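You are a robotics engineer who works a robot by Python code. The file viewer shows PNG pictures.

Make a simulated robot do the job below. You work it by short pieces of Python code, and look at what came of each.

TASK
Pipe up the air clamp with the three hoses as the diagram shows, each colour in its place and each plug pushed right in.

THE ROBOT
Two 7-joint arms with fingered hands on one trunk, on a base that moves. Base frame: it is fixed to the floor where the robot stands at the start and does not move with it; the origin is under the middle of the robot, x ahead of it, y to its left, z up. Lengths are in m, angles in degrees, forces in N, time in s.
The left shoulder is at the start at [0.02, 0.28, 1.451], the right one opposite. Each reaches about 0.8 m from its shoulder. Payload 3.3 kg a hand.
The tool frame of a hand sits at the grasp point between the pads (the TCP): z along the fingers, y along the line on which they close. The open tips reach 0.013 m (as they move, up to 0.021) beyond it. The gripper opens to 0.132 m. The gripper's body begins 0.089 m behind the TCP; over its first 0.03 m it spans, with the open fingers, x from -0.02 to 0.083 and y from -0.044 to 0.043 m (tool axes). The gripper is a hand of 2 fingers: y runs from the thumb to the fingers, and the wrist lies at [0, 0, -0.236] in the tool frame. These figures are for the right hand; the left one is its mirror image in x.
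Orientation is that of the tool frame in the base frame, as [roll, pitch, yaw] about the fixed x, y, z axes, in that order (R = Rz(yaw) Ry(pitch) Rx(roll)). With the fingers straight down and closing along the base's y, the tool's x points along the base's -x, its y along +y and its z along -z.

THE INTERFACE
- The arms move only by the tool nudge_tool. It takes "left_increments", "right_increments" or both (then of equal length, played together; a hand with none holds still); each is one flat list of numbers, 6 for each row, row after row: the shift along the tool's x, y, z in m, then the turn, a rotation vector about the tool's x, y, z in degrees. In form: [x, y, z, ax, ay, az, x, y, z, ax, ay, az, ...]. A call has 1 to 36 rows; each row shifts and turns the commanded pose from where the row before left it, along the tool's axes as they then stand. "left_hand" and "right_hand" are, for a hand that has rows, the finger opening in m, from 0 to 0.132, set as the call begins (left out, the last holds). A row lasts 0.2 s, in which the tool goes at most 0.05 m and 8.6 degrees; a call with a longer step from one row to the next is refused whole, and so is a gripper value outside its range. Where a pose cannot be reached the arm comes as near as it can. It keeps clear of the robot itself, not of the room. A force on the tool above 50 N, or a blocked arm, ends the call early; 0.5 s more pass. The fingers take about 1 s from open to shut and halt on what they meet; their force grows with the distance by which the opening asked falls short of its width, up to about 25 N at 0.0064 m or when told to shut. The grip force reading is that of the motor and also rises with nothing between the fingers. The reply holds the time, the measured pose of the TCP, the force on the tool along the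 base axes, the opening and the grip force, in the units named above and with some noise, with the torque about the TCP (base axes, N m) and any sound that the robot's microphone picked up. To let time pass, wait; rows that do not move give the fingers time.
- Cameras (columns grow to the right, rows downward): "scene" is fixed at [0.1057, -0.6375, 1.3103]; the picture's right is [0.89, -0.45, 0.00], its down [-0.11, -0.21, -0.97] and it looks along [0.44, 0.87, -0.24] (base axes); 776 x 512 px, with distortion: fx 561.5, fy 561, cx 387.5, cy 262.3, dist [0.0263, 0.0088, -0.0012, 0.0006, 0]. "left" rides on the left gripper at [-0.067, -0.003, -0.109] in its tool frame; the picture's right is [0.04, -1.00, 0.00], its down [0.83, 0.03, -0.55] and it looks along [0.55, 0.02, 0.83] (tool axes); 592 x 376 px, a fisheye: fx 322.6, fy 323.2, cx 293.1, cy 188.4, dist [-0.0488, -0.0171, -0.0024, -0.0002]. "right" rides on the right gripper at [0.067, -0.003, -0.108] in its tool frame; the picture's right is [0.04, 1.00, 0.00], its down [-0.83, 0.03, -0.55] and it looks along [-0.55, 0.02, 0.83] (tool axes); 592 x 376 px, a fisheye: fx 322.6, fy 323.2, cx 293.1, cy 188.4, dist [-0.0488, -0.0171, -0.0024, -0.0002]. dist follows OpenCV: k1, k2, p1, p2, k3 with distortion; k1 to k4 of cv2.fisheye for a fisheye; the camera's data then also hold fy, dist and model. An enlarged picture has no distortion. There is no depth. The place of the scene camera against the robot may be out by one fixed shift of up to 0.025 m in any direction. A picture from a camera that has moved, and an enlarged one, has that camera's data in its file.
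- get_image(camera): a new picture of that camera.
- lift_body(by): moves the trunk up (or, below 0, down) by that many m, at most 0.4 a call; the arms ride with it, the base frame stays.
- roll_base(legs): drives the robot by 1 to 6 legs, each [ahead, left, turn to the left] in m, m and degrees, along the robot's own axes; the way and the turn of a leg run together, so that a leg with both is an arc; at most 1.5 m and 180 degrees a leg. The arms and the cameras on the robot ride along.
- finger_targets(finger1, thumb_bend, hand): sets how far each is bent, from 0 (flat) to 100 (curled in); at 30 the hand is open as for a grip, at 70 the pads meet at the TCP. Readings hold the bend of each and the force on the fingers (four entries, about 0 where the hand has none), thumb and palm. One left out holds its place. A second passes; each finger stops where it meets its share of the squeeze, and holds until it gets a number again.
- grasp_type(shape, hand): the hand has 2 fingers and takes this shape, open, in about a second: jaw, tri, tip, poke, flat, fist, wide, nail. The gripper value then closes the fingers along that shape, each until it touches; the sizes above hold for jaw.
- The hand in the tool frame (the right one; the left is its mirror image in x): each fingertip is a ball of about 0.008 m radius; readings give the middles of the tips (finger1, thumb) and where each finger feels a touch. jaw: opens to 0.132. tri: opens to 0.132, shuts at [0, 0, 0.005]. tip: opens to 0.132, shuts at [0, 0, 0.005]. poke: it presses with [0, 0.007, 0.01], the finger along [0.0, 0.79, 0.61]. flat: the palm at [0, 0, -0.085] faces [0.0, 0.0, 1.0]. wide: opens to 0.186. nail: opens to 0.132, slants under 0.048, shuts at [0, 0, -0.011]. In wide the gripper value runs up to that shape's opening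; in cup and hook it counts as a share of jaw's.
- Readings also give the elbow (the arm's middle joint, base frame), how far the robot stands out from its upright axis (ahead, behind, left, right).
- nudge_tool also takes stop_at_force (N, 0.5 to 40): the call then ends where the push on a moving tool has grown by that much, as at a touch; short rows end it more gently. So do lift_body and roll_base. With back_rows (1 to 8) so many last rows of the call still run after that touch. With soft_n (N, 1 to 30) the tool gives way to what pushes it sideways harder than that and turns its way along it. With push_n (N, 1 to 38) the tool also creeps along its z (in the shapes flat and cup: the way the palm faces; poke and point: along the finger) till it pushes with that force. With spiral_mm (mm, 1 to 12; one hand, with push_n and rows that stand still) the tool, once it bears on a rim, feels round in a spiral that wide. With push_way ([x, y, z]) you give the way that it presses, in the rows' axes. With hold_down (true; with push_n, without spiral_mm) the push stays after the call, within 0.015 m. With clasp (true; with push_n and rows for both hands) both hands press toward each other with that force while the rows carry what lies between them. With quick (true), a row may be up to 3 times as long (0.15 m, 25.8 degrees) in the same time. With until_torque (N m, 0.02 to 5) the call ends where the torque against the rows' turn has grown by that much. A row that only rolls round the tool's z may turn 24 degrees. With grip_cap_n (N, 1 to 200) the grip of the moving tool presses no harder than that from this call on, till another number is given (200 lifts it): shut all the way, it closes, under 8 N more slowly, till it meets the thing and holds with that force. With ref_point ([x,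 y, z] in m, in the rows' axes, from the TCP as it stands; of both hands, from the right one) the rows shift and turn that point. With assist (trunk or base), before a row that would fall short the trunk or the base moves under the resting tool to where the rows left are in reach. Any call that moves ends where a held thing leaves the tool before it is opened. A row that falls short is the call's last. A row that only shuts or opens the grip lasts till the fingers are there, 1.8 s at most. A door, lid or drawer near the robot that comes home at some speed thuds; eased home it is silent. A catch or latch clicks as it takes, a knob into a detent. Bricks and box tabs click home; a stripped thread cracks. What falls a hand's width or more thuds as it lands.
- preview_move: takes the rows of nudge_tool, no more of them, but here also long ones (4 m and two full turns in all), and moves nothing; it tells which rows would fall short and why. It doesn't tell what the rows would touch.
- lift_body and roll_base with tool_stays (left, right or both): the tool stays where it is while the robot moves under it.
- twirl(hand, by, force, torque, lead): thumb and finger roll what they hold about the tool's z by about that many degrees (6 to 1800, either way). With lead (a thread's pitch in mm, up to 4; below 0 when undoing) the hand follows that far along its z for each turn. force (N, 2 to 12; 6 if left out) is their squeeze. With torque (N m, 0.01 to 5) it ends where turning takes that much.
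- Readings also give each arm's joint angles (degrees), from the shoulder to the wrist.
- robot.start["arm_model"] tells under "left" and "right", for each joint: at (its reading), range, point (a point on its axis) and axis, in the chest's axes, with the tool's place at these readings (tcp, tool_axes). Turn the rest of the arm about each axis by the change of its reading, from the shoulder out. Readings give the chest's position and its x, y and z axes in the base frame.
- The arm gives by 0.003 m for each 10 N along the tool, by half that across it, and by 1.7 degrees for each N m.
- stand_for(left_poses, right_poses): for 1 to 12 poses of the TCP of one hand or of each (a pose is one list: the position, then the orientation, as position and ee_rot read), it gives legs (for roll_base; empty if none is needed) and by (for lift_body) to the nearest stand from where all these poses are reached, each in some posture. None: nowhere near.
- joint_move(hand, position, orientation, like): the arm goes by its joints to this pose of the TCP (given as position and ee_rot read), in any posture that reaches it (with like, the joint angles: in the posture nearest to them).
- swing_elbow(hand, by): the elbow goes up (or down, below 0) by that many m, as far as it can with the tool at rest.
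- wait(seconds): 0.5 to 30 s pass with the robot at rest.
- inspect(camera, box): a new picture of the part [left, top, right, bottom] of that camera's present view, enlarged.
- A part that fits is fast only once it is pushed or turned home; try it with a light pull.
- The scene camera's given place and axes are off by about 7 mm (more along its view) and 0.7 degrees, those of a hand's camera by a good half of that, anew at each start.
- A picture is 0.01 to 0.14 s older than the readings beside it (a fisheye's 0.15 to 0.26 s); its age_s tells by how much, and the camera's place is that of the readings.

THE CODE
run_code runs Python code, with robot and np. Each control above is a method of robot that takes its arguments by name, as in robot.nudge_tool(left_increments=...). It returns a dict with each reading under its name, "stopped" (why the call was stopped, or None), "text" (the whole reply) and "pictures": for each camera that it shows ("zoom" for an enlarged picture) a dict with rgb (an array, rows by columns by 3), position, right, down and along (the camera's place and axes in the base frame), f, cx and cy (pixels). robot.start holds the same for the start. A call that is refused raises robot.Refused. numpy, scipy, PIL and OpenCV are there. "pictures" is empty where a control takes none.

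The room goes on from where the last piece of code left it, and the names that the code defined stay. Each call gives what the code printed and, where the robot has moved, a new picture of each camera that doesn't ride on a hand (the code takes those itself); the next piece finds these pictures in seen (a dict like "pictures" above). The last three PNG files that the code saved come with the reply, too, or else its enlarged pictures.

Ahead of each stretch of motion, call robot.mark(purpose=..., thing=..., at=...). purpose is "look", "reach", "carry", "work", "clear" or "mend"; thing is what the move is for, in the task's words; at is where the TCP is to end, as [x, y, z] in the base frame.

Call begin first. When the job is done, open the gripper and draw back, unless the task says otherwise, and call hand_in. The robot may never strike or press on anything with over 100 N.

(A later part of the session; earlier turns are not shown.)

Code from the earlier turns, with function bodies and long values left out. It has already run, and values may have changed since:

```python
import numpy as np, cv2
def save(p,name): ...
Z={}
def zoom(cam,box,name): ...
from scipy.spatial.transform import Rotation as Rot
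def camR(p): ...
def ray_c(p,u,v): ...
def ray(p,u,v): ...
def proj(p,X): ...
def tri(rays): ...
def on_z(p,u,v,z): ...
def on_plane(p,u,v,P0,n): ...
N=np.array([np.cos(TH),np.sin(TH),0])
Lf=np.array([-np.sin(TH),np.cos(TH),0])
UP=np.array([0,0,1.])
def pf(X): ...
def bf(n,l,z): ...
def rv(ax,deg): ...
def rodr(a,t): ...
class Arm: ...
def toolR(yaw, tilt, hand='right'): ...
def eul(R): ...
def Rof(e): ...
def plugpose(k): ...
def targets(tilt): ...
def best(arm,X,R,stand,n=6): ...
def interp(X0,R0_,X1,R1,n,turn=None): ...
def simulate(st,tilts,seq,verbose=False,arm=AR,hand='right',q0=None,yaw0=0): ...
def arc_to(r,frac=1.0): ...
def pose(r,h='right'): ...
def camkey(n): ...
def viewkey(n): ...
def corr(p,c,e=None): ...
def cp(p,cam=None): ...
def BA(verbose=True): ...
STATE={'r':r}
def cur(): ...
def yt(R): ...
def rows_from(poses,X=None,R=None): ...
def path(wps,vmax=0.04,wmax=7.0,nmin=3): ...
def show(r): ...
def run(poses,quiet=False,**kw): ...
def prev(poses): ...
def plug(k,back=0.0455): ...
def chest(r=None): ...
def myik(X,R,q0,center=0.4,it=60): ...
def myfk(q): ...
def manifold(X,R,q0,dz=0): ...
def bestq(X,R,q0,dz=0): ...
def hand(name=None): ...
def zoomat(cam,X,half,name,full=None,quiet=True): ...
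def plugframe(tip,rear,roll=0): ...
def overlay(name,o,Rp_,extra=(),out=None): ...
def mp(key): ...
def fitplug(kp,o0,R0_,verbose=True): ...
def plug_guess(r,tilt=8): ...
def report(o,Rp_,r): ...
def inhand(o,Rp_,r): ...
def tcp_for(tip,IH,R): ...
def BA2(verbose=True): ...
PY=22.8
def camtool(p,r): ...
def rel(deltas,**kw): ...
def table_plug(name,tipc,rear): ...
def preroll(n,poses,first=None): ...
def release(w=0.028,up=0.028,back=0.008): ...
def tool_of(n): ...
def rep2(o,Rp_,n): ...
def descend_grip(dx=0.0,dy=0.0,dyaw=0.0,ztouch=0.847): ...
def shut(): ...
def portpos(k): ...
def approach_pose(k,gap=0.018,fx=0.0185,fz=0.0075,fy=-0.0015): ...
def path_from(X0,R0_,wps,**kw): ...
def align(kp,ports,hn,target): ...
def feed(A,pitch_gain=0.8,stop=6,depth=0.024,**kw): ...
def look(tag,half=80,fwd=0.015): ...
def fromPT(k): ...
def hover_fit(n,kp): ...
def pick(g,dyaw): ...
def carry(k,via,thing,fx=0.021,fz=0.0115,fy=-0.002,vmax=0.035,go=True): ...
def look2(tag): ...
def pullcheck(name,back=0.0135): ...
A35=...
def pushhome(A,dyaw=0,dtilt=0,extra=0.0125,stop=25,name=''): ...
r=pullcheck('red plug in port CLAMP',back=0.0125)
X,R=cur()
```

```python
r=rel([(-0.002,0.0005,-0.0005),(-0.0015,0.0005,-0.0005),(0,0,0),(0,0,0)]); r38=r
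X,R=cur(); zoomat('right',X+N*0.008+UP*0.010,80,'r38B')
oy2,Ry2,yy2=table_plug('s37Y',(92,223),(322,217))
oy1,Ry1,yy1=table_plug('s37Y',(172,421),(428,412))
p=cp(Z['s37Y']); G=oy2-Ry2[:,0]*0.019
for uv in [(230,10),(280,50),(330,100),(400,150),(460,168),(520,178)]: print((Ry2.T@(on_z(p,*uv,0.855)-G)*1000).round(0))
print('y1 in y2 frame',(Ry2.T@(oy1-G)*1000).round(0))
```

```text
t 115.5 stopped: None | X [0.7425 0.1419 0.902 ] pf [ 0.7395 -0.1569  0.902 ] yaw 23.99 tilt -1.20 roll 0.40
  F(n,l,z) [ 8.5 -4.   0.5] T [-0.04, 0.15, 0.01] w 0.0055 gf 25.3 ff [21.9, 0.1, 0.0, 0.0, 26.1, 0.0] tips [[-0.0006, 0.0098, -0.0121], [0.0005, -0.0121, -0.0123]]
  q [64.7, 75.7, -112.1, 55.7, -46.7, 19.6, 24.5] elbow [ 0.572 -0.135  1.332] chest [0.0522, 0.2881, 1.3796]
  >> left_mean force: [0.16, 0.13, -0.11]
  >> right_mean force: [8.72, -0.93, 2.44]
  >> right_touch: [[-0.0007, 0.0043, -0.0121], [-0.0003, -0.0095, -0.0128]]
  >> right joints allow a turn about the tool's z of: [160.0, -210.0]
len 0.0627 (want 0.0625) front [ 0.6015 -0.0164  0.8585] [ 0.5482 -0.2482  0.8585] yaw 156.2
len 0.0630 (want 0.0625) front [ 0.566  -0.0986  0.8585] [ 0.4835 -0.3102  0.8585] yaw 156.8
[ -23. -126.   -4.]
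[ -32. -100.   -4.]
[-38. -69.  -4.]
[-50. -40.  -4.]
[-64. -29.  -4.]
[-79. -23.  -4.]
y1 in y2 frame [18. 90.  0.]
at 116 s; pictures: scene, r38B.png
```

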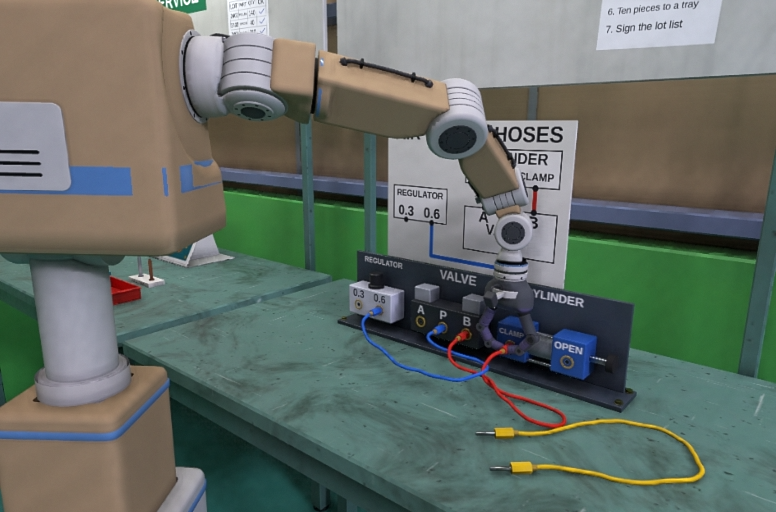

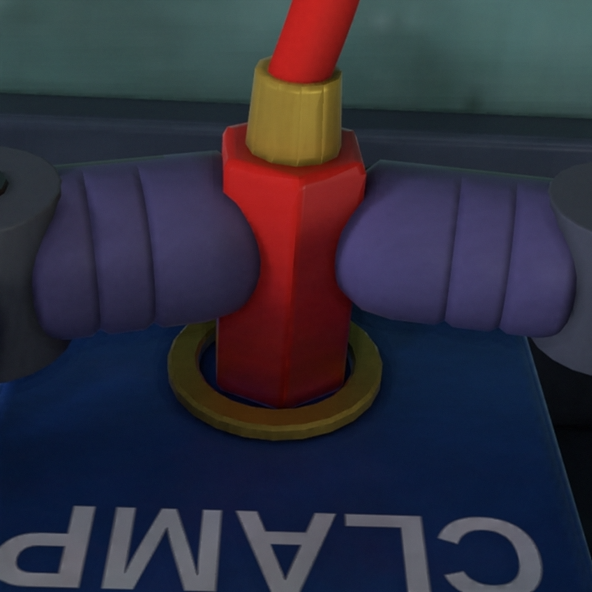

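```python
release(w=0.028,back=0.012,up=0.03)
yw=yy2; G=oy2-Ry2[:,0]*0.018
robot.mark(purpose='reach',thing='yellow hose plug',at=[float(G[0]),float(G[1]),0.846])
pp=path([(bf(0.63,-0.215,0.925),90,0),(np.r_[G[:2],0.875],yw,0)],vmax=0.04,wmax=7.8)
pv=robot.preview_move(right_increments=rows_from(pp))['text']; print(pv)
if 'every row' in pv:
    r=run(pp); r39=r
    zoomat('right',G+Ry2[:,0]*0.008,80,'r39B'); zoomat('scene',G+UP*0.01,30,'s39B')
```

```text
t 116.9 stopped: None | X [0.7291 0.1368 0.9312] pf [ 0.7251 -0.1564  0.9312] yaw 23.99 tilt -1.30 roll 0.40
  F(n,l,z) [-0.8 -0.2  1.3] T [-0.02, -0.01, 0.03] w 0.0289 gf 0.0 ff [0.0, 0.1, 0.1, 0.0, 0.0, 0.0] tips [[-0.0002, 0.0223, -0.0106], [-0.0002, -0.0238, -0.0109]]
  q [70.2, 82.3, -109.7, 65.2, -53.3, 13.8, 23.4] elbow [ 0.56  -0.155  1.347] chest [0.0503, 0.2875, 1.3796]
  >> right joints allow a turn about the tool's z of: [150.0, -200.0]
every row is in reach
right fingertips at the last pose, as now bent (base frame): [[0.607, -0.043, 0.884], [0.626, -0.002, 0.884]]
t 121.4 stopped: None | X [ 0.6176 -0.0229  0.8734] pf [ 0.5605 -0.2604  0.8734] yaw 156.10 tilt 0.10 roll -0.10
  F(n,l,z) [-0.3  0.7 -0.9] T [0.01, 0.02, -0.02] w 0.029 gf 0.1 ff [0.0, 0.0, 0.1, 0.1, 0.0, 0.1] tips [[-0.0002, 0.0223, -0.0106], [-0.0002, -0.0238, -0.0109]]
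  q [43.3, 94.5, -128.9, 83.2, -4.4, 10.0, -99.9] elbow [ 0.504 -0.209  1.368] chest [0.0493, 0.287, 1.3817]
  >> right joints allow a turn about the tool's z of: [270.0, -70.0]
at 121 s; pictures: scene, r39B.png, s39B.png
```

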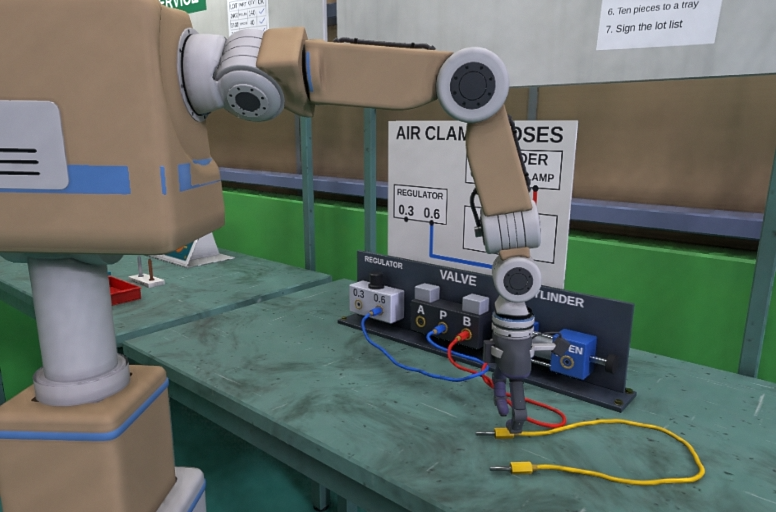

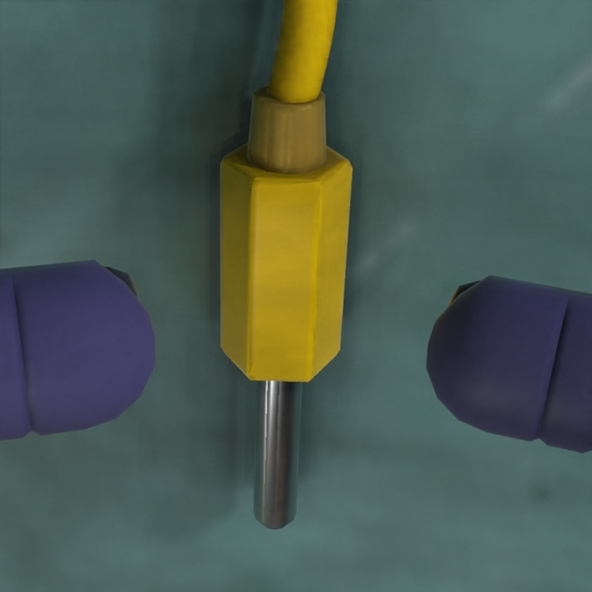

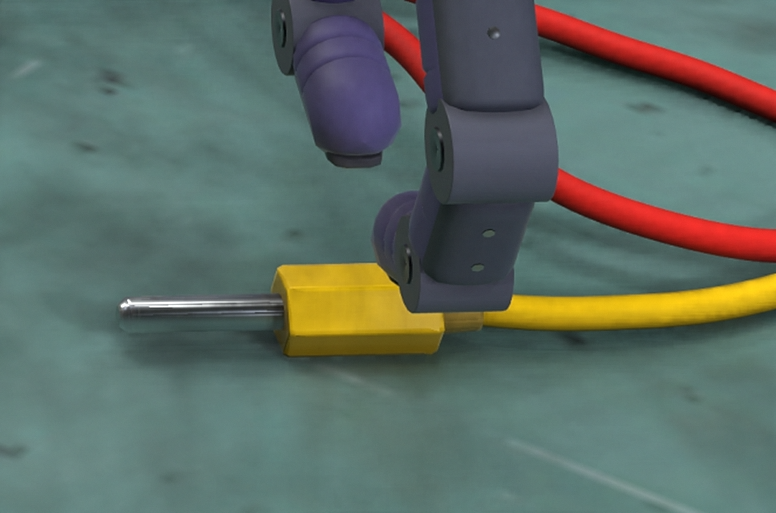

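```python
g,dy_=hover_fit('r39B',{'F60':(309,382),'F120':(250,380),'F0':(341,350),'F180':(221,346),'R0':(353,166),'R180':(220,159),'R60':(320,182),'R120':(253,179),'tipc':(275,508),'rear':(289,96)})
for t,yy in ((0,PY),(-3,PY+3),(-5,PY+3)):
    pp=path([(bf(0.62,-0.27,0.91),70,0),(approach_pose('OP',fx=0.019,fz=0.014),yy,t),(portpos('OP')-N*0.005-UP*0.013,yy,t)],vmax=0.04,wmax=8)
    print(t); prev(pp)
```

```text
front in tool [-16.3  -0.2  15. ] grip pt [ 1.7 -0.2 15. ] yaw in tool -0.05 pitch 0.1 z 0.8574
0
21 every row is in reach
right fingertips at the last pose, as now bent (base frame): [[0.786, 0.063, 0.911], [0.803, 0.021, 0.911]]
-3
21 right hand would fall short: row 20, 21 (row 20: the arm is stretched; short by 0.005 m and 0.0 degrees; the last pose is in reach with the trunk moved by -0.05 m; with assist the robot looks for a place from which the rows are in reach)
right fingertips at the last pose, as now bent (base frame): [[0.785, 0.063, 0.911], [0.805, 0.022, 0.911]]
-5
21 right hand would fall short: row 20, 21 (row 20: the arm is stretched; short by 0.012 m and 0.0 degrees; the last pose is in reach with the trunk moved by -0.05 m; with assist the robot looks for a place from which the rows are in reach)
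right fingertips at the last pose, as now bent (base frame): [[0.785, 0.063, 0.912], [0.805, 0.022, 0.912]]
at 121 s; pictures: scene
```

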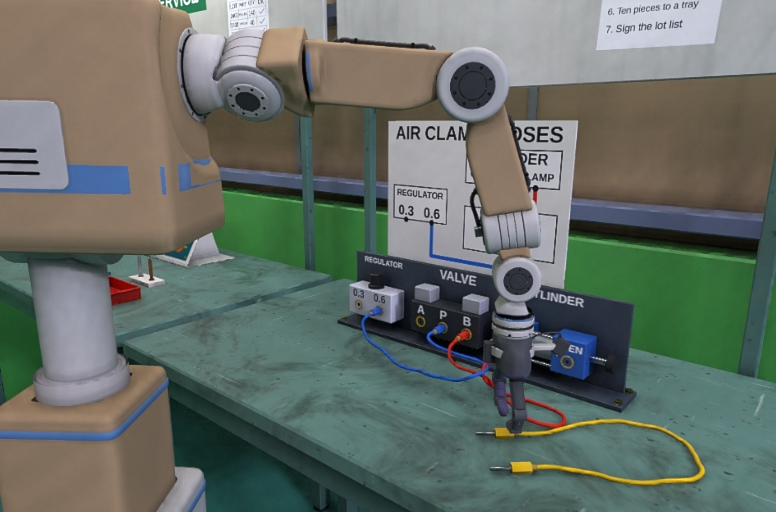

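```python
r=robot.lift_body(by=-0.018); STATE['r']=r; show(r)
r=pick(g+np.array([0.0005,0,0]),dy_); r40=r; X,R=cur()
zoomat('right',X+UP*0.012-R[:,0]*0.008,85,'r40B'); zoomat('scene',X+UP*0.02,30,'s40B')
```

```text
t 122.3 stopped: None | X [ 0.6162 -0.0223  0.8549] pf [ 0.5594 -0.2593  0.8549] yaw 156.00 tilt 0.20 roll -0.10
  F(n,l,z) [-0.7 -0.5 -0.4] T [0.02, -0.02, 0.0] w 0.029 gf 0.1 ff [0.0, 0.0, 0.1, 0.0, 0.0, 0.1] tips [[-0.0002, 0.0223, -0.0106], [-0.0002, -0.0238, -0.0109]]
  q [10.1, 93.5, -99.8, 83.5, -0.2, 10.0, -96.8] elbow [ 0.513 -0.201  1.35 ] chest [0.0499, 0.2882, 1.3641]
t 124.2 stopped: stopped in row 7 (right hand): the force on the tool changed by as much as was asked; the commanded pose now lies on the row's line, as far along as the tool got | X [ 0.6186 -0.0238  0.8477] pf [ 0.561  -0.2617  0.8477] yaw 156.00 tilt 0.10 roll -0.10
  F(n,l,z) [-0.3  0.6  1.3] T [-0.04, 0.02, 0.03] w 0.0278 gf 0.1 ff [1.1, 0.1, 0.1, 0.0, 0.3, 0.0] tips [[-0.0002, 0.0223, -0.0106], [-0.0002, -0.0215, -0.0108]]
  q [9.9, 91.7, -99.9, 81.3, 0.1, 10.4, -96.4] elbow [ 0.513 -0.2    1.344] chest [0.0499, 0.2883, 1.364]
  >> right_touch: [[0.0008, 0.0172, -0.0033], [-0.0002, -0.0227, -0.0025]]
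  >> right joints allow a turn about the tool's z of: [270.0, -70.0]
  >> stopped in row 7 (right hand): the force on the tool changed by as much as was asked; the commanded pose now lies on the row's line, as far along as the tool got
t 125.9 stopped: None | X [ 0.6189 -0.0215  0.8456] pf [ 0.5622 -0.2597  0.8456] yaw 156.00 tilt 0.10 roll -0.20
  F(n,l,z) [-0.1  0.4  4.3] T [0.07, -0.03, -0.03] w 0.0116 gf 16.4 ff [12.8, 0.0, 0.0, 0.1, 15.2, 0.1] tips [[-0.0004, 0.0118, -0.0134], [0.0001, -0.0158, -0.0118]]
  q [10.0, 91.3, -99.8, 80.9, 0.2, 10.5, -96.4] elbow [ 0.514 -0.203  1.344] chest [0.0495, 0.2887, 1.3641]
  >> left_mean force: [0.09, 0.1, 0.0]
  >> right_mean force: [0.22, -0.09, 2.41]
  >> right_touch: [[-0.0001, 0.0052, -0.0127], [0.0002, -0.01, -0.0098]]
  >> right joints allow a turn about the tool's z of: [260.0, -70.0]
at 126 s; pictures: scene, r40B.png, s40B.png
```

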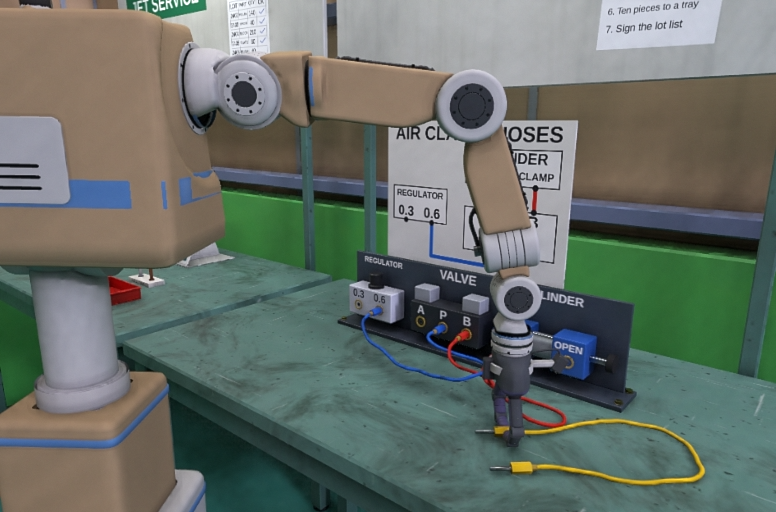

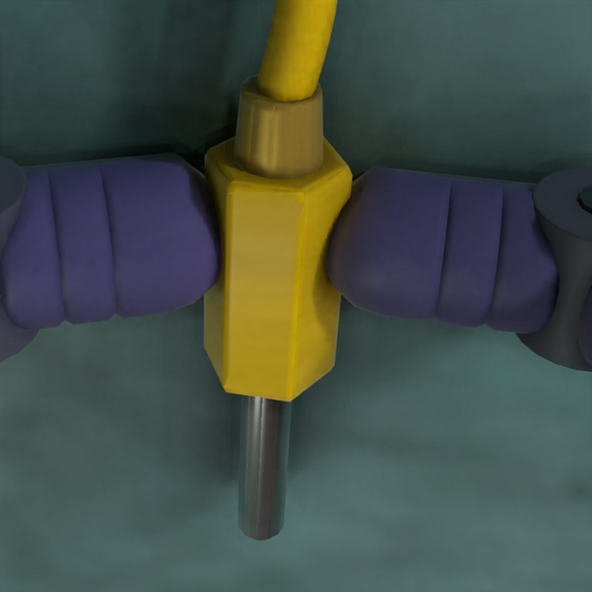

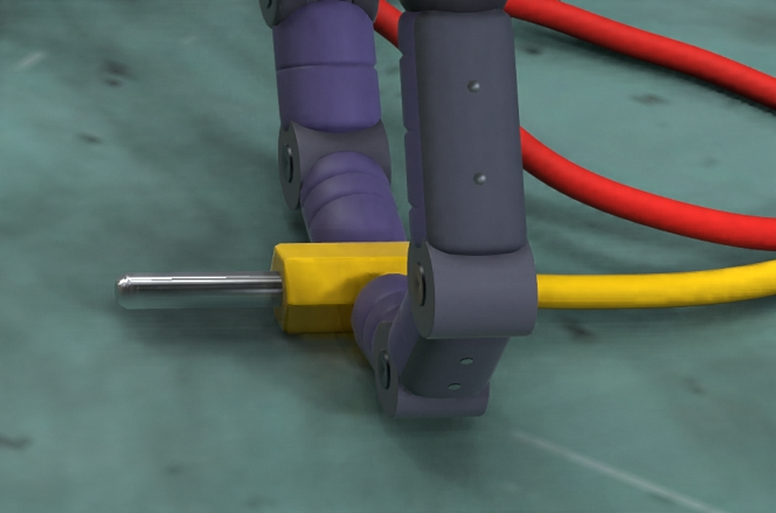

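```python
X,R=cur()
r=carry('OP',[(X+bf(0.005,0,0.042),148,0),(bf(0.625,-0.268,0.905),70,0)],'yellow hose plug to cylinder port OPEN',fx=0.0175,fz=0.014,fy=-0.002,vmax=0.03)
if r: r41=r; look2('41')
```

```text
24 every row is in reach
right fingertips at the last pose, as now bent (base frame): [[0.734, 0.03, 0.911], [0.744, 0.006, 0.91]]
t 131.2 stopped: None | X [0.7391 0.0194 0.8983] pf [ 0.6889 -0.2685  0.8983] yaw 22.80 tilt -0.10 roll -0.30
  F(n,l,z) [ 0.2  0.2 -0.3] T [-0.01, 0.0, 0.02] w 0.0083 gf 16.4 ff [14.0, 0.1, 0.0, 0.0, 14.5, 0.0] tips [[-0.0002, 0.0119, -0.0108], [-0.0004, -0.013, -0.0122]]
  q [27.9, 86.8, -84.0, 54.1, -38.4, 26.2, 17.2] elbow [ 0.533 -0.18   1.328] chest [0.0504, 0.2885, 1.364]
  >> right_touch: [[0.0002, 0.007, -0.0101], [0.001, -0.0075, -0.0104]]
  >> right joints allow a turn about the tool's z of: [160.0, -190.0]
at 131 s; pictures: scene, r41B.png, s41B.png
```

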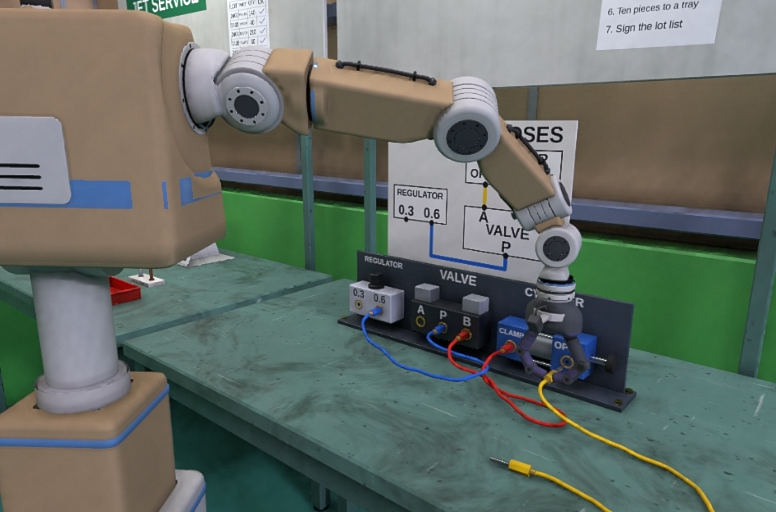

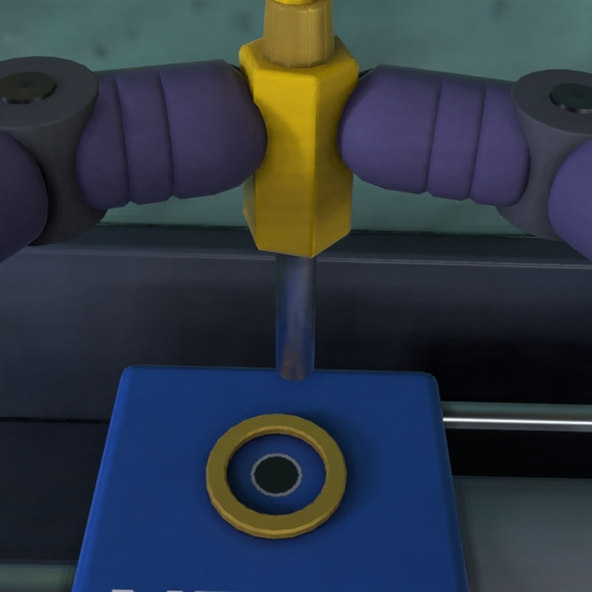

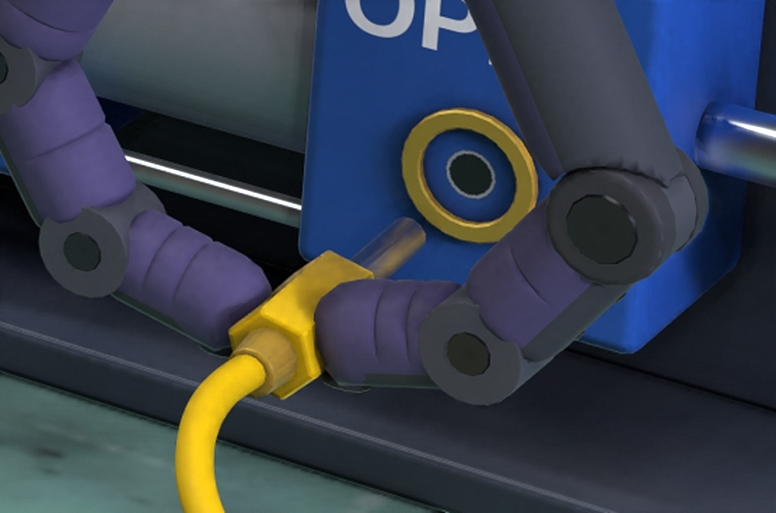

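```python
A41=align({'r41B':{'F60':(313,257),'F120':(257,249),'F0':(350,233),'R60':(317,79),'R120':(254,70),'R0':(360,65),'R180':(239,48),'tipc':(295,361)},
 's41B':{'rear':(250,372),'F60':(329,251),'F120':(373,274),'R240':(282,399),'tipc':(408,235),'R0':(229,329)}},{'OP':(276,474)},'r41B','OP')
overlay('s41B',A41['o'],A41['R'],[portpos('OP')])
```

```text
[('s41B', 'tipc', 0.83), ('s41B', 'R0', 0.53)] cam corr [1.2 0.8 1.5]
tip-port (n,l,z) mm [-18.1   2.2  -5.2] front [-48.3   1.7  -5.9] yaw err 1.06 pitch 1.35 roll 13.5
front in tool [-16.4  -0.1 -11.1]
at 131 s; pictures: ov_s41B.png
```

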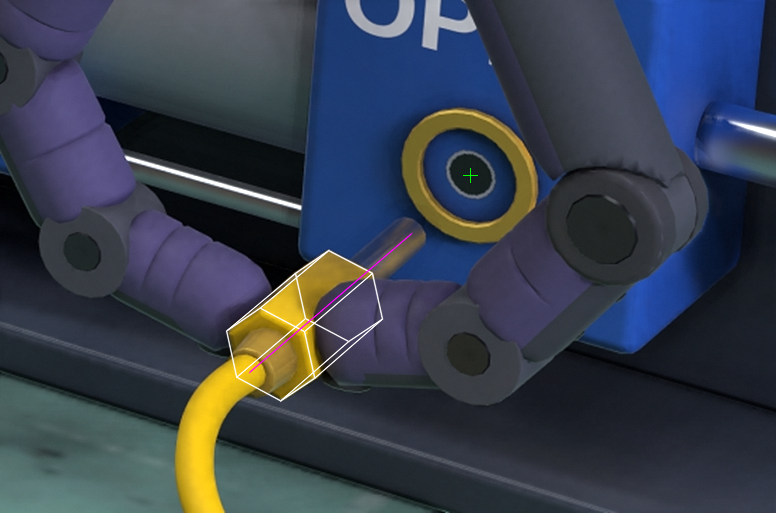

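```python
r=feed(A41,pitch_gain=0.8); r42=r; look('42')
```

```text
t 134.1 stopped: stopped in row 12 (right hand): the force on the tool changed by as much as was asked; the commanded pose now lies on the row's line, as far along as the tool got | X [0.7708 0.0325 0.9037] pf [ 0.7232 -0.2687  0.9037] yaw 21.70 tilt -0.90 roll -0.20
  F(n,l,z) [ 3.3  0.  -0.4] T [-0.02, 0.0, 0.01] w 0.0083 gf 15.8 ff [13.0, 0.0, 0.0, 0.0, 14.2, 0.1] tips [[0.0008, 0.0109, -0.0107], [-0.0004, -0.013, -0.0122]]
  q [44.9, 72.3, -97.3, 23.1, -51.9, 37.8, 3.1] elbow [ 0.564 -0.131  1.281] chest [0.0515, 0.2882, 1.3635]
  >> right_touch: [[-0.0002, 0.0055, -0.01], [0.0011, -0.0077, -0.0089]]
  >> right joints allow a turn about the tool's z of: [170.0, -200.0]
  >> stopped in row 12 (right hand): the force on the tool changed by as much as was asked; the commanded pose now lies on the row's line, as far along as the tool got
at 134 s; pictures: scene, r42B.png, s42B.png
```

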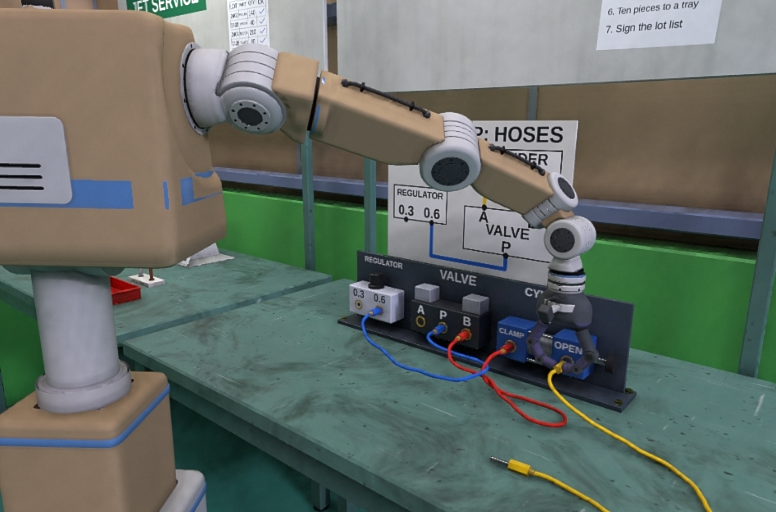

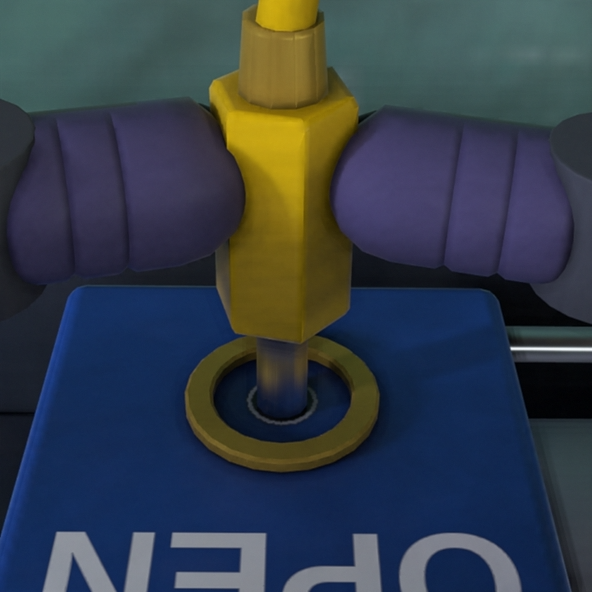

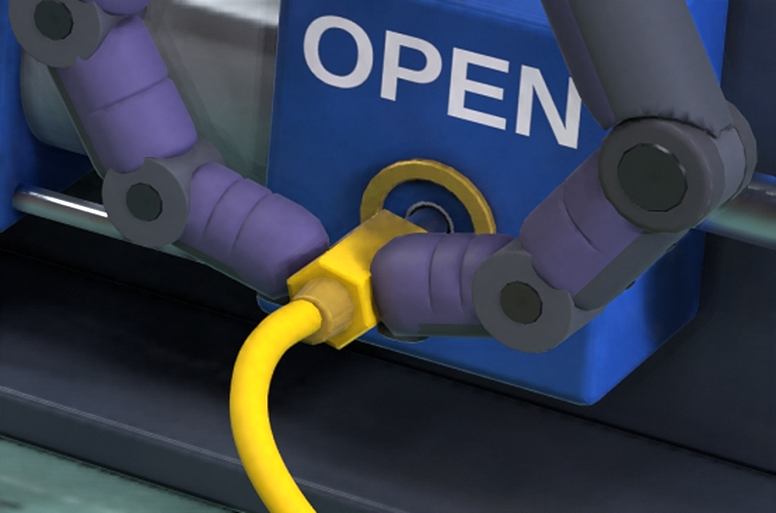

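```python
A42=align({'r42B':{'F60':(302,343),'F120':(234,333),'F0':(350,312),'R60':(307,121),'R120':(226,112),'R0':(358,102),'R180':(209,86),'rear':(282,14)},
 's42B':{'rear':(308,319),'F60':(384,209),'R240':(338,349),'R0':(288,280)}},{'OP':(282,402)},'r42B','OP')
X,R=cur()
def pushposes(dt,n=14):
    gp=X+UP*0.011; out=[]
    for i in range(1,n+1):
        Q=rv(Lf,-dt*np.clip(i/9,0,1)); out.append((gp+N*0.002*i+Q@(X-gp),Q@R))
    return out
for dt in (0,2.5,4): print(dt); prev(pushposes(dt))
```

```text
[('r42B', 'R180', 0.51), ('s42B', 'R0', 0.65)] cam corr [ 0.8 -0.4  0.1]
tip-port (n,l,z) mm [14.8  0.1  0.2] front [-15.4  -0.2   0.3] yaw err 0.54 pitch -0.09 roll 13.2
front in tool [-16.1  -0.3 -11. ]
0
14 every row is in reach
right fingertips at the last pose, as now bent (base frame): [[0.791, 0.052, 0.915], [0.799, 0.03, 0.916]]
2.5
14 every row is in reach
right fingertips at the last pose, as now bent (base frame): [[0.791, 0.052, 0.915], [0.8, 0.03, 0.916]]
4
14 every row is in reach
right fingertips at the last pose, as now bent (base frame): [[0.791, 0.052, 0.915], [0.8, 0.03, 0.916]]
at 134 s; pictures: scene
```

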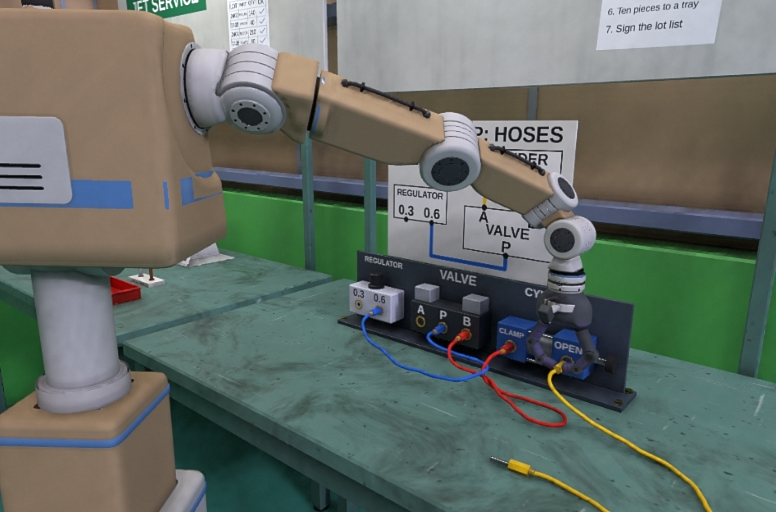

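```python
r=pushhome(A42,dyaw=0,dtilt=2.5,extra=0.012,stop=26); r43=r; look('43',fwd=0.008)
```

```text
t 137.3 stopped: None | X [0.7902 0.0406 0.9056] pf [ 0.7442 -0.2688  0.9056] yaw 21.90 tilt 1.00 roll -0.20
  F(n,l,z) [-20.3   2.7   3.3] T [0.09, -0.08, 0.04] w 0.0063 gf 25.4 ff [26.6, 0.1, 0.0, 0.1, 23.5, 0.1] tips [[0.0008, 0.0109, -0.0107], [-0.0003, -0.0135, -0.011]]
  q [47.0, 67.1, -113.7, 15.7, -38.7, 49.5, 16.1] elbow [ 0.571 -0.114  1.265] chest [0.0459, 0.2872, 1.3636]
  >> right_touch: [[-0.0015, 0.006, -0.0062], [0.0016, -0.0069, -0.0065]]
  >> right joints allow a turn about the tool's z of: [150.0, -210.0]
  >> heard: snap
at 137 s; pictures: scene, r43B.png, s43B.png
```

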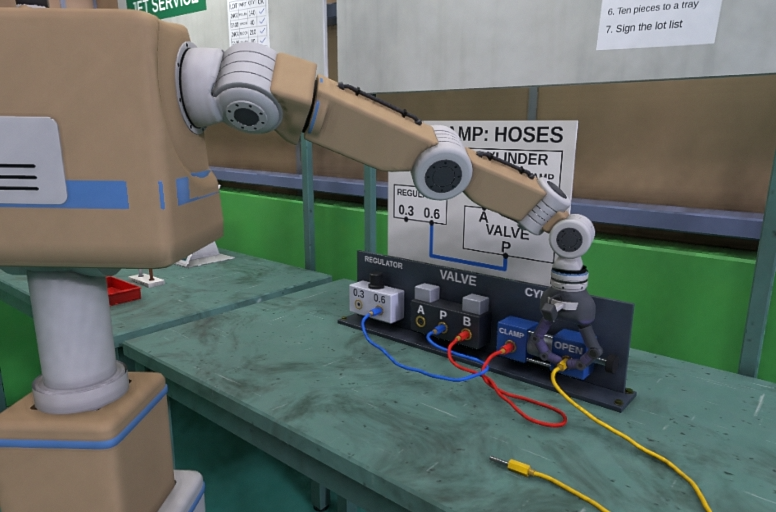

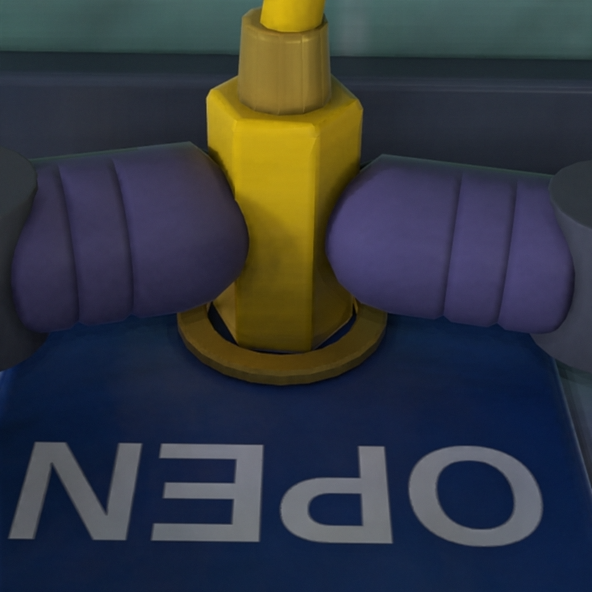

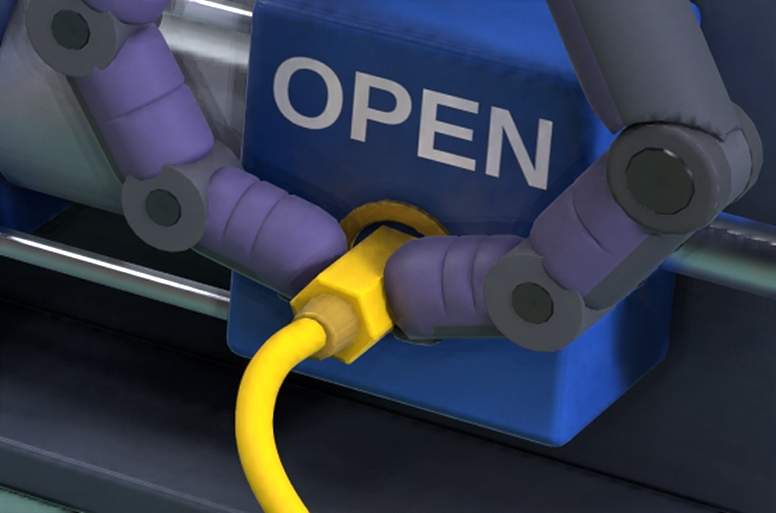

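```python
r=pullcheck('yellow plug in port OPEN',back=0.0125); r44=r
X,R=cur(); zoomat('right',X+N*0.008+UP*0.010,80,'r44B')
zoom('scene',[475,440,570,503],'s44Y'); hand('r44')
```

```text
t 138.6 stopped: None | X [0.788  0.0409 0.9052] pf [ 0.7423 -0.2677  0.9052] yaw 22.09 tilt 1.60 roll -0.30
  F(n,l,z) [10.3  0.9  3. ] T [0.0, 0.04, 0.04] w 0.0062 gf 25.3 ff [24.7, 0.1, 0.0, 0.1, 24.5, 0.0] tips [[0.0008, 0.0109, -0.0107], [-0.0003, -0.0135, -0.011]]
  q [46.3, 69.9, -102.3, 18.8, -47.3, 41.7, 6.2] elbow [ 0.566 -0.122  1.274] chest [0.0519, 0.2893, 1.3635]
  >> left_mean force: [-0.1, 0.58, 0.29]
  >> right_mean force: [9.14, 3.94, 2.86]
  >> right_touch: [[-0.0021, 0.0062, -0.0065], [0.0012, -0.008, -0.0078]]
  >> right joints allow a turn about the tool's z of: [160.0, -210.0]
s44Y {'position': array([ 0.1057, -0.6375,  1.3103]), 'right': array([ 0.8935, -0.4491,  0.    ]), 'down': array([-0.1077, -0.2142, -0.9708]), 'along': array([ 0.436 ,  0.8674, -0.2397]), 'f': 4586.0, 'cx': -708.4, 'cy': -1446.3, 'age_s': 0.041, 'rgb': (513, 776, 3)}
at 139 s; pictures: scene, r44B.png, s44Y.png, r44.png
```

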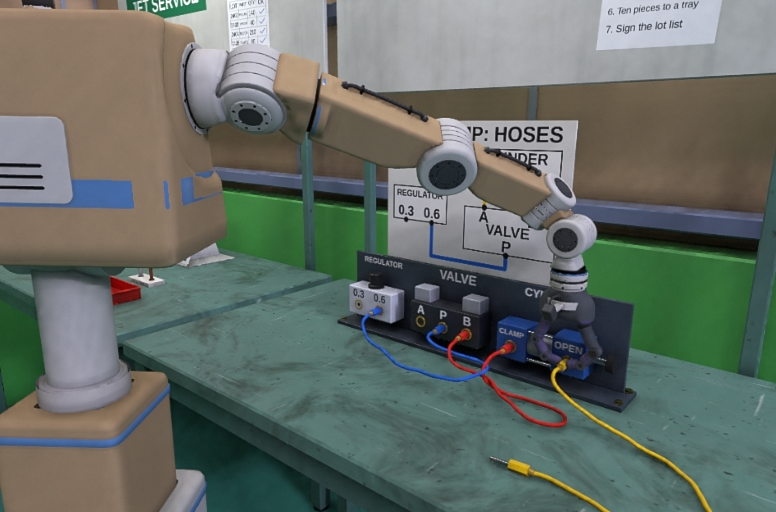

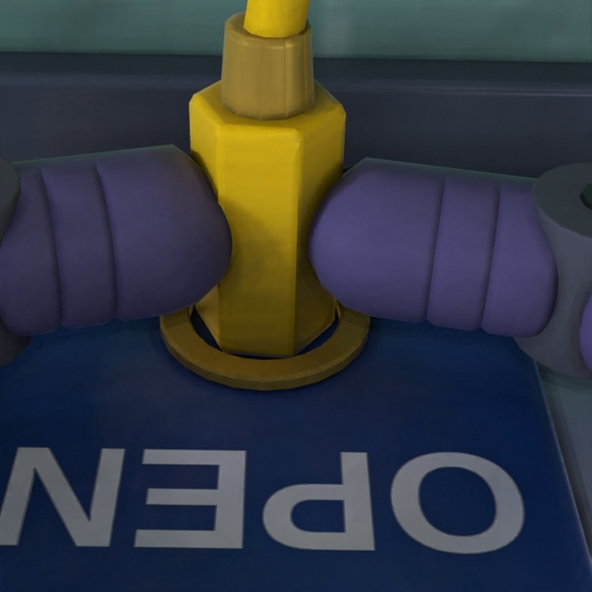

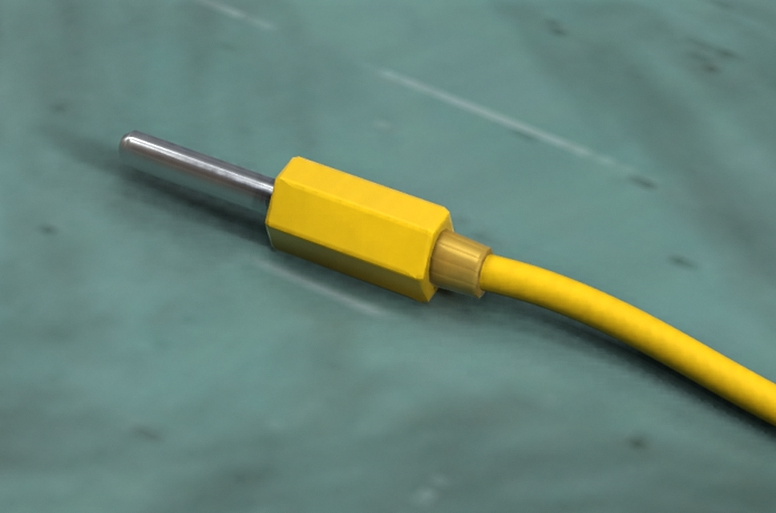

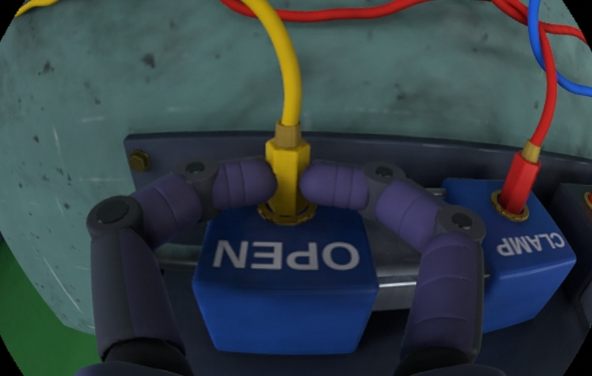

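```python
oy1,Ry1,yy1=table_plug('s44Y',(134,146),(486,274))
release(w=0.028,back=0.016,up=0.028)
yw=yy1; G=oy1-Ry1[:,0]*0.019
robot.mark(purpose='reach',thing='second yellow hose plug',at=[float(G[0]),float(G[1]),0.846])
pp=path([(bf(0.59,-0.30,0.925),80,0),(np.r_[G[:2],0.875],yw,0)],vmax=0.04,wmax=7.8)
pv=robot.preview_move(right_increments=rows_from(pp))['text']; print(pv)
if 'every row' in pv:
    r=run(pp); r45=r
    zoomat('right',G+Ry1[:,0]*0.008,80,'r45B'); hand('r45')
```

```text
len 0.0639 (want 0.0625) front [ 0.5689 -0.0905  0.8585] [ 0.4894 -0.3038  0.8585] yaw 117.8
t 140.8 stopped: None | X [0.7684 0.0323 0.9324] pf [ 0.7209 -0.268   0.9324] yaw 21.80 tilt 1.60 roll -0.10
  F(n,l,z) [-0.7  0.8  0.8] T [-0.01, 0.02, -0.02] w 0.028 gf 0.0 ff [0.0, 0.0, 0.0, 0.0, 0.0, 0.0] tips [[0.0001, 0.0231, -0.0106], [0.0005, -0.0224, -0.0114]]
  q [34.0, 84.7, -75.2, 43.3, -54.1, 24.9, 4.6] elbow [ 0.541 -0.173  1.325] chest [0.0509, 0.2874, 1.3642]
  >> right joints allow a turn about the tool's z of: [200.0, -180.0]
every row is in reach
right fingertips at the last pose, as now bent (base frame): [[0.559, -0.118, 0.886], [0.6, -0.097, 0.886]]
t 144.8 stopped: None | X [ 0.5799 -0.108   0.8774] pf [ 0.4927 -0.3243  0.8774] yaw 117.60 tilt 0.00 roll 0.40
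  F(n,l,z) [ 0.1 -0.7 -0.3] T [-0.04, 0.0, -0.03] w 0.0276 gf 0.1 ff [0.0, 0.0, 0.0, 0.0, 0.1, 0.1] tips [[0.0005, 0.0227, -0.0109], [0.0005, -0.0224, -0.0114]]
  q [11.3, 92.4, -126.3, 79.3, 25.6, 12.2, -53.7] elbow [ 0.501 -0.203  1.35 ] chest [0.0487, 0.288, 1.3638]
  >> right joints allow a turn about the tool's z of: [230.0, -120.0]
at 145 s; pictures: scene, r45B.png, r45.png
```

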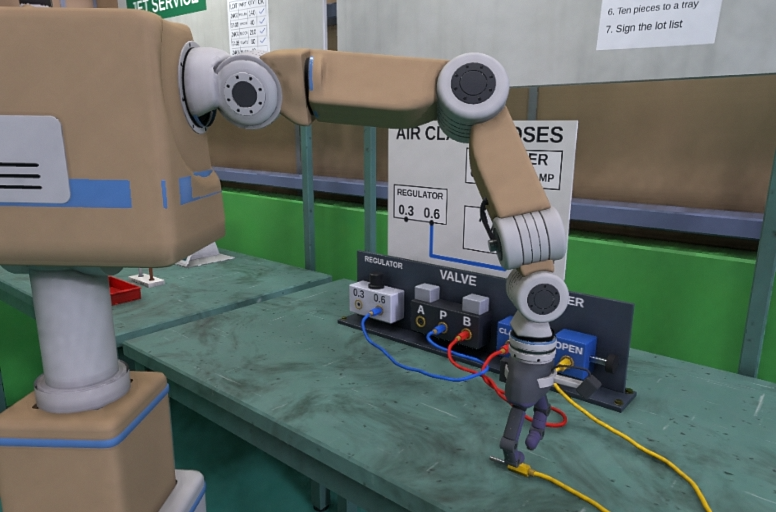

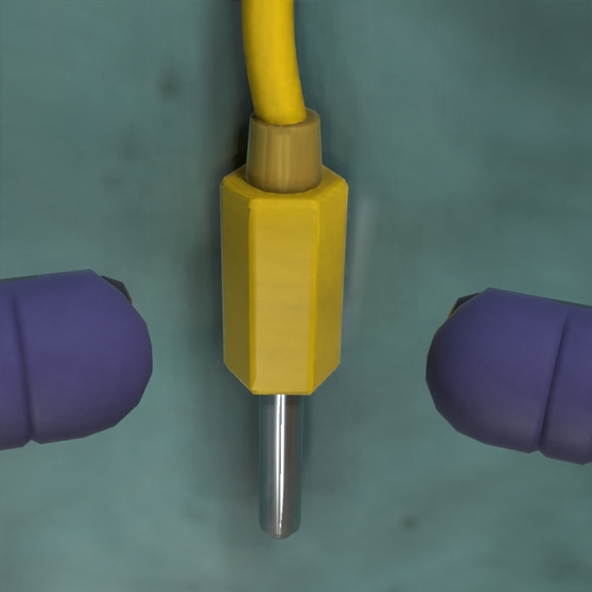

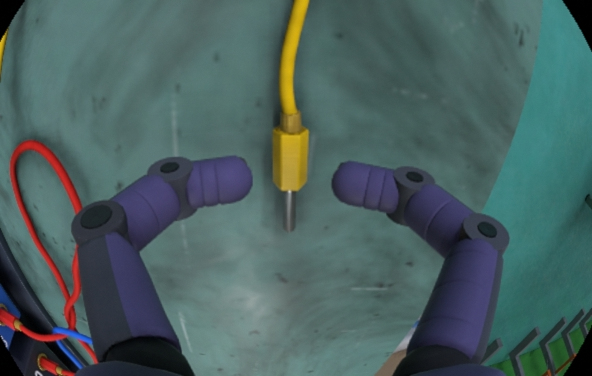

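```python
g,dy_=hover_fit('r45B',{'F60':(312,394),'F120':(251,394),'F0':(340,362),'F180':(223,361),'R0':(348,181),'R180':(220,180),'R60':(317,202),'R120':(251,201),'tipc':(280,519),'rear':(283,118)})
r=pick(g+np.array([0.0015,0,0]),dy_); r46=r; X,R=cur()
zoomat('right',X+UP*0.012-R[:,0]*0.008,85,'r46B'); zoom('scene',[345,290,595,455],'s46R')
```

```text
front in tool [-18.3   0.5  17.6] grip pt [-0.3  0.1 17.5] yaw in tool 1.22 pitch -0.1 z 0.8591
t 147.1 stopped: stopped in row 9 (right hand): the force on the tool changed by as much as was asked; the commanded pose now lies on the row's line, as far along as the tool got | X [ 0.5822 -0.1078  0.8457] pf [ 0.4949 -0.325   0.8457] yaw 118.90 tilt -0.00 roll 0.00
  F(n,l,z) [-0.2 -0.8  1. ] T [0.02, 0.01, 0.0] w 0.0277 gf 0.1 ff [0.5, 0.0, 0.1, 0.0, 0.5, 0.0] tips [[0.0005, 0.0227, -0.0109], [0.0005, -0.0224, -0.0114]]
  q [8.7, 85.5, -127.4, 71.9, 29.4, 11.3, -49.7] elbow [ 0.507 -0.2    1.319] chest [0.0486, 0.288, 1.3638]
  >> right_touch: [[-0.0016, 0.017, -0.0032], [-0.0003, -0.0237, -0.0037]]
  >> right joints allow a turn about the tool's z of: [220.0, -120.0]
  >> stopped in row 9 (right hand): the force on the tool changed by as much as was asked; the commanded pose now lies on the row's line, as far along as the tool got
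t 149.1 stopped: None | X [ 0.5816 -0.1084  0.8463] pf [ 0.4941 -0.3253  0.8463] yaw 118.90 tilt -0.10 roll 0.00
  F(n,l,z) [ 0.5 -0.   3.5] T [0.01, -0.01, 0.0] w 0.0114 gf 16.1 ff [13.5, 0.0, 0.0, 0.1, 14.0, 0.0] tips [[0.0002, 0.0102, -0.0116], [-0.0012, -0.0152, -0.0125]]
  q [8.4, 84.9, -127.5, 71.2, 29.8, 11.2, -49.3] elbow [ 0.506 -0.202  1.316] chest [0.0483, 0.2885, 1.3638]
  >> left_mean force: [0.06, 0.18, 0.02]
  >> right_mean force: [0.08, 0.25, 2.68]
  >> right_touch: [[0.0003, 0.0063, -0.0117], [0.0, -0.0103, -0.0118]]
  >> right joints allow a turn about the tool's z of: [220.0, -120.0]
s46R {'position': array([ 0.1057, -0.6375,  1.3103]), 'right': array([ 0.8935, -0.4491,  0.    ]), 'down': array([-0.1077, -0.2142, -0.9708]), 'along': array([ 0.436 ,  0.8674, -0.2397]), 'f': 1748.2, 'cx': 132.4, 'cy': -86.3, 'age_s': 0.024, 'rgb': (513, 776, 3)}
at 149 s; pictures: scene, r46B.png, s46R.png
```

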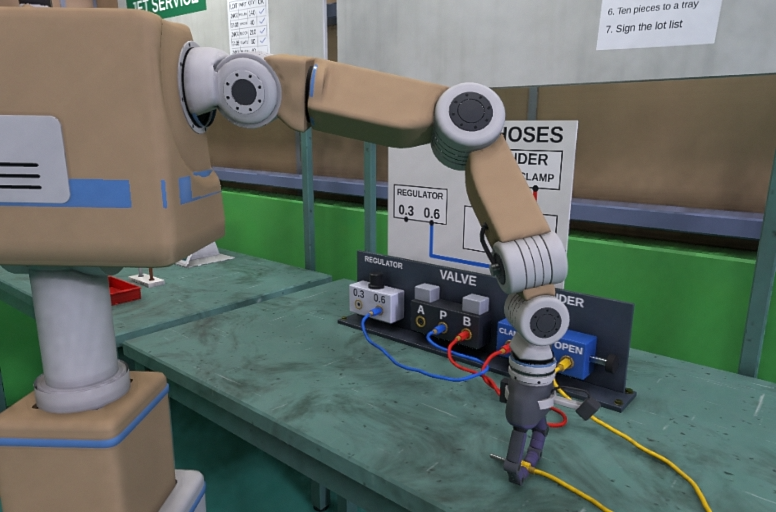

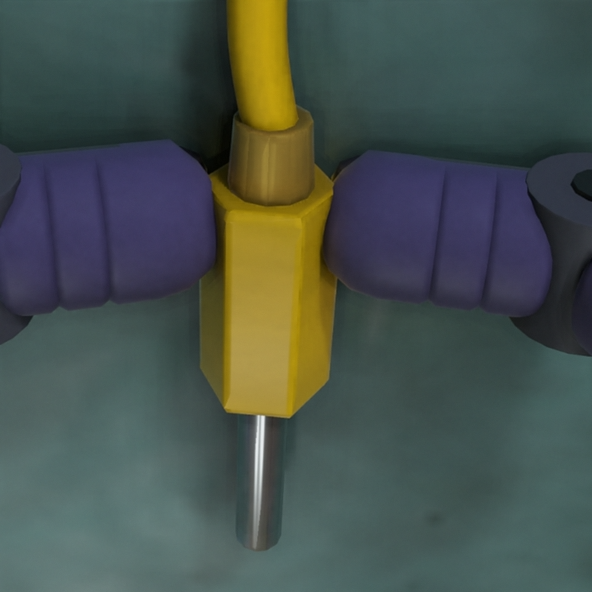

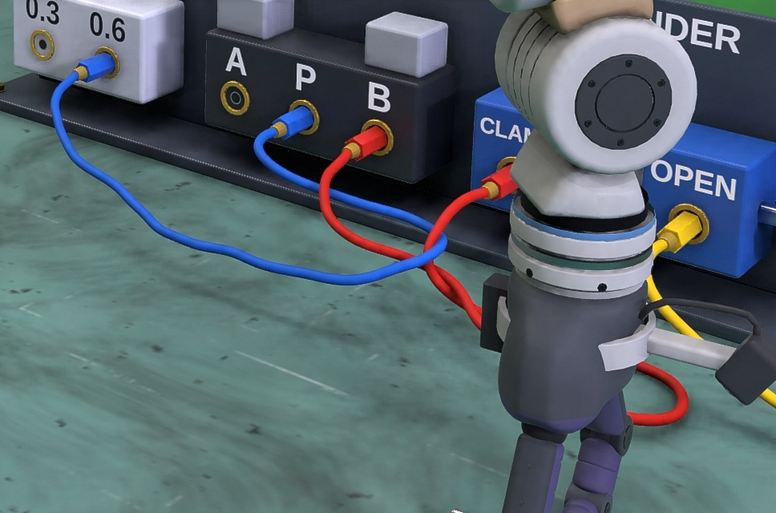

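```python
X,R=cur()
r=carry('A',[(X+bf(0.003,0.012,0.045),116,0),(bf(0.535,-0.10,0.92),68,0),(bf(0.615,0.04,0.918),28,0)],'yellow hose plug to valve port A',fx=0.020,fz=0.012,fy=-0.0015,vmax=0.033)
if r: r47=r; look2('47')
```

```text
21 every row is in reach
right fingertips at the last pose, as now bent (base frame): [[0.607, 0.326, 0.913], [0.618, 0.302, 0.914]]
t 153.7 stopped: None | X [0.6115 0.3163 0.9022] pf [0.6863 0.0546 0.9022] yaw 22.90 tilt -0.10 roll 0.10
  F(n,l,z) [-0.1 -0.7 -0.1] T [0.0, -0.03, 0.02] w 0.0067 gf 16.0 ff [13.2, 0.1, 0.0, 0.0, 14.3, 0.1] tips [[-0.0007, 0.0097, -0.0112], [-0.0004, -0.0141, -0.0114]]
  q [44.9, 65.9, -64.8, 89.0, -72.1, -16.5, 53.3] elbow [ 0.582 -0.105  1.272] chest [0.0505, 0.2889, 1.3646]
  >> right_touch: [[-0.0005, 0.0043, -0.0065], [0.0021, -0.0083, -0.0061]]
  >> right joints allow a turn about the tool's z of: [120.0, -230.0]
at 154 s; pictures: scene, r47B.png, s47B.png
```

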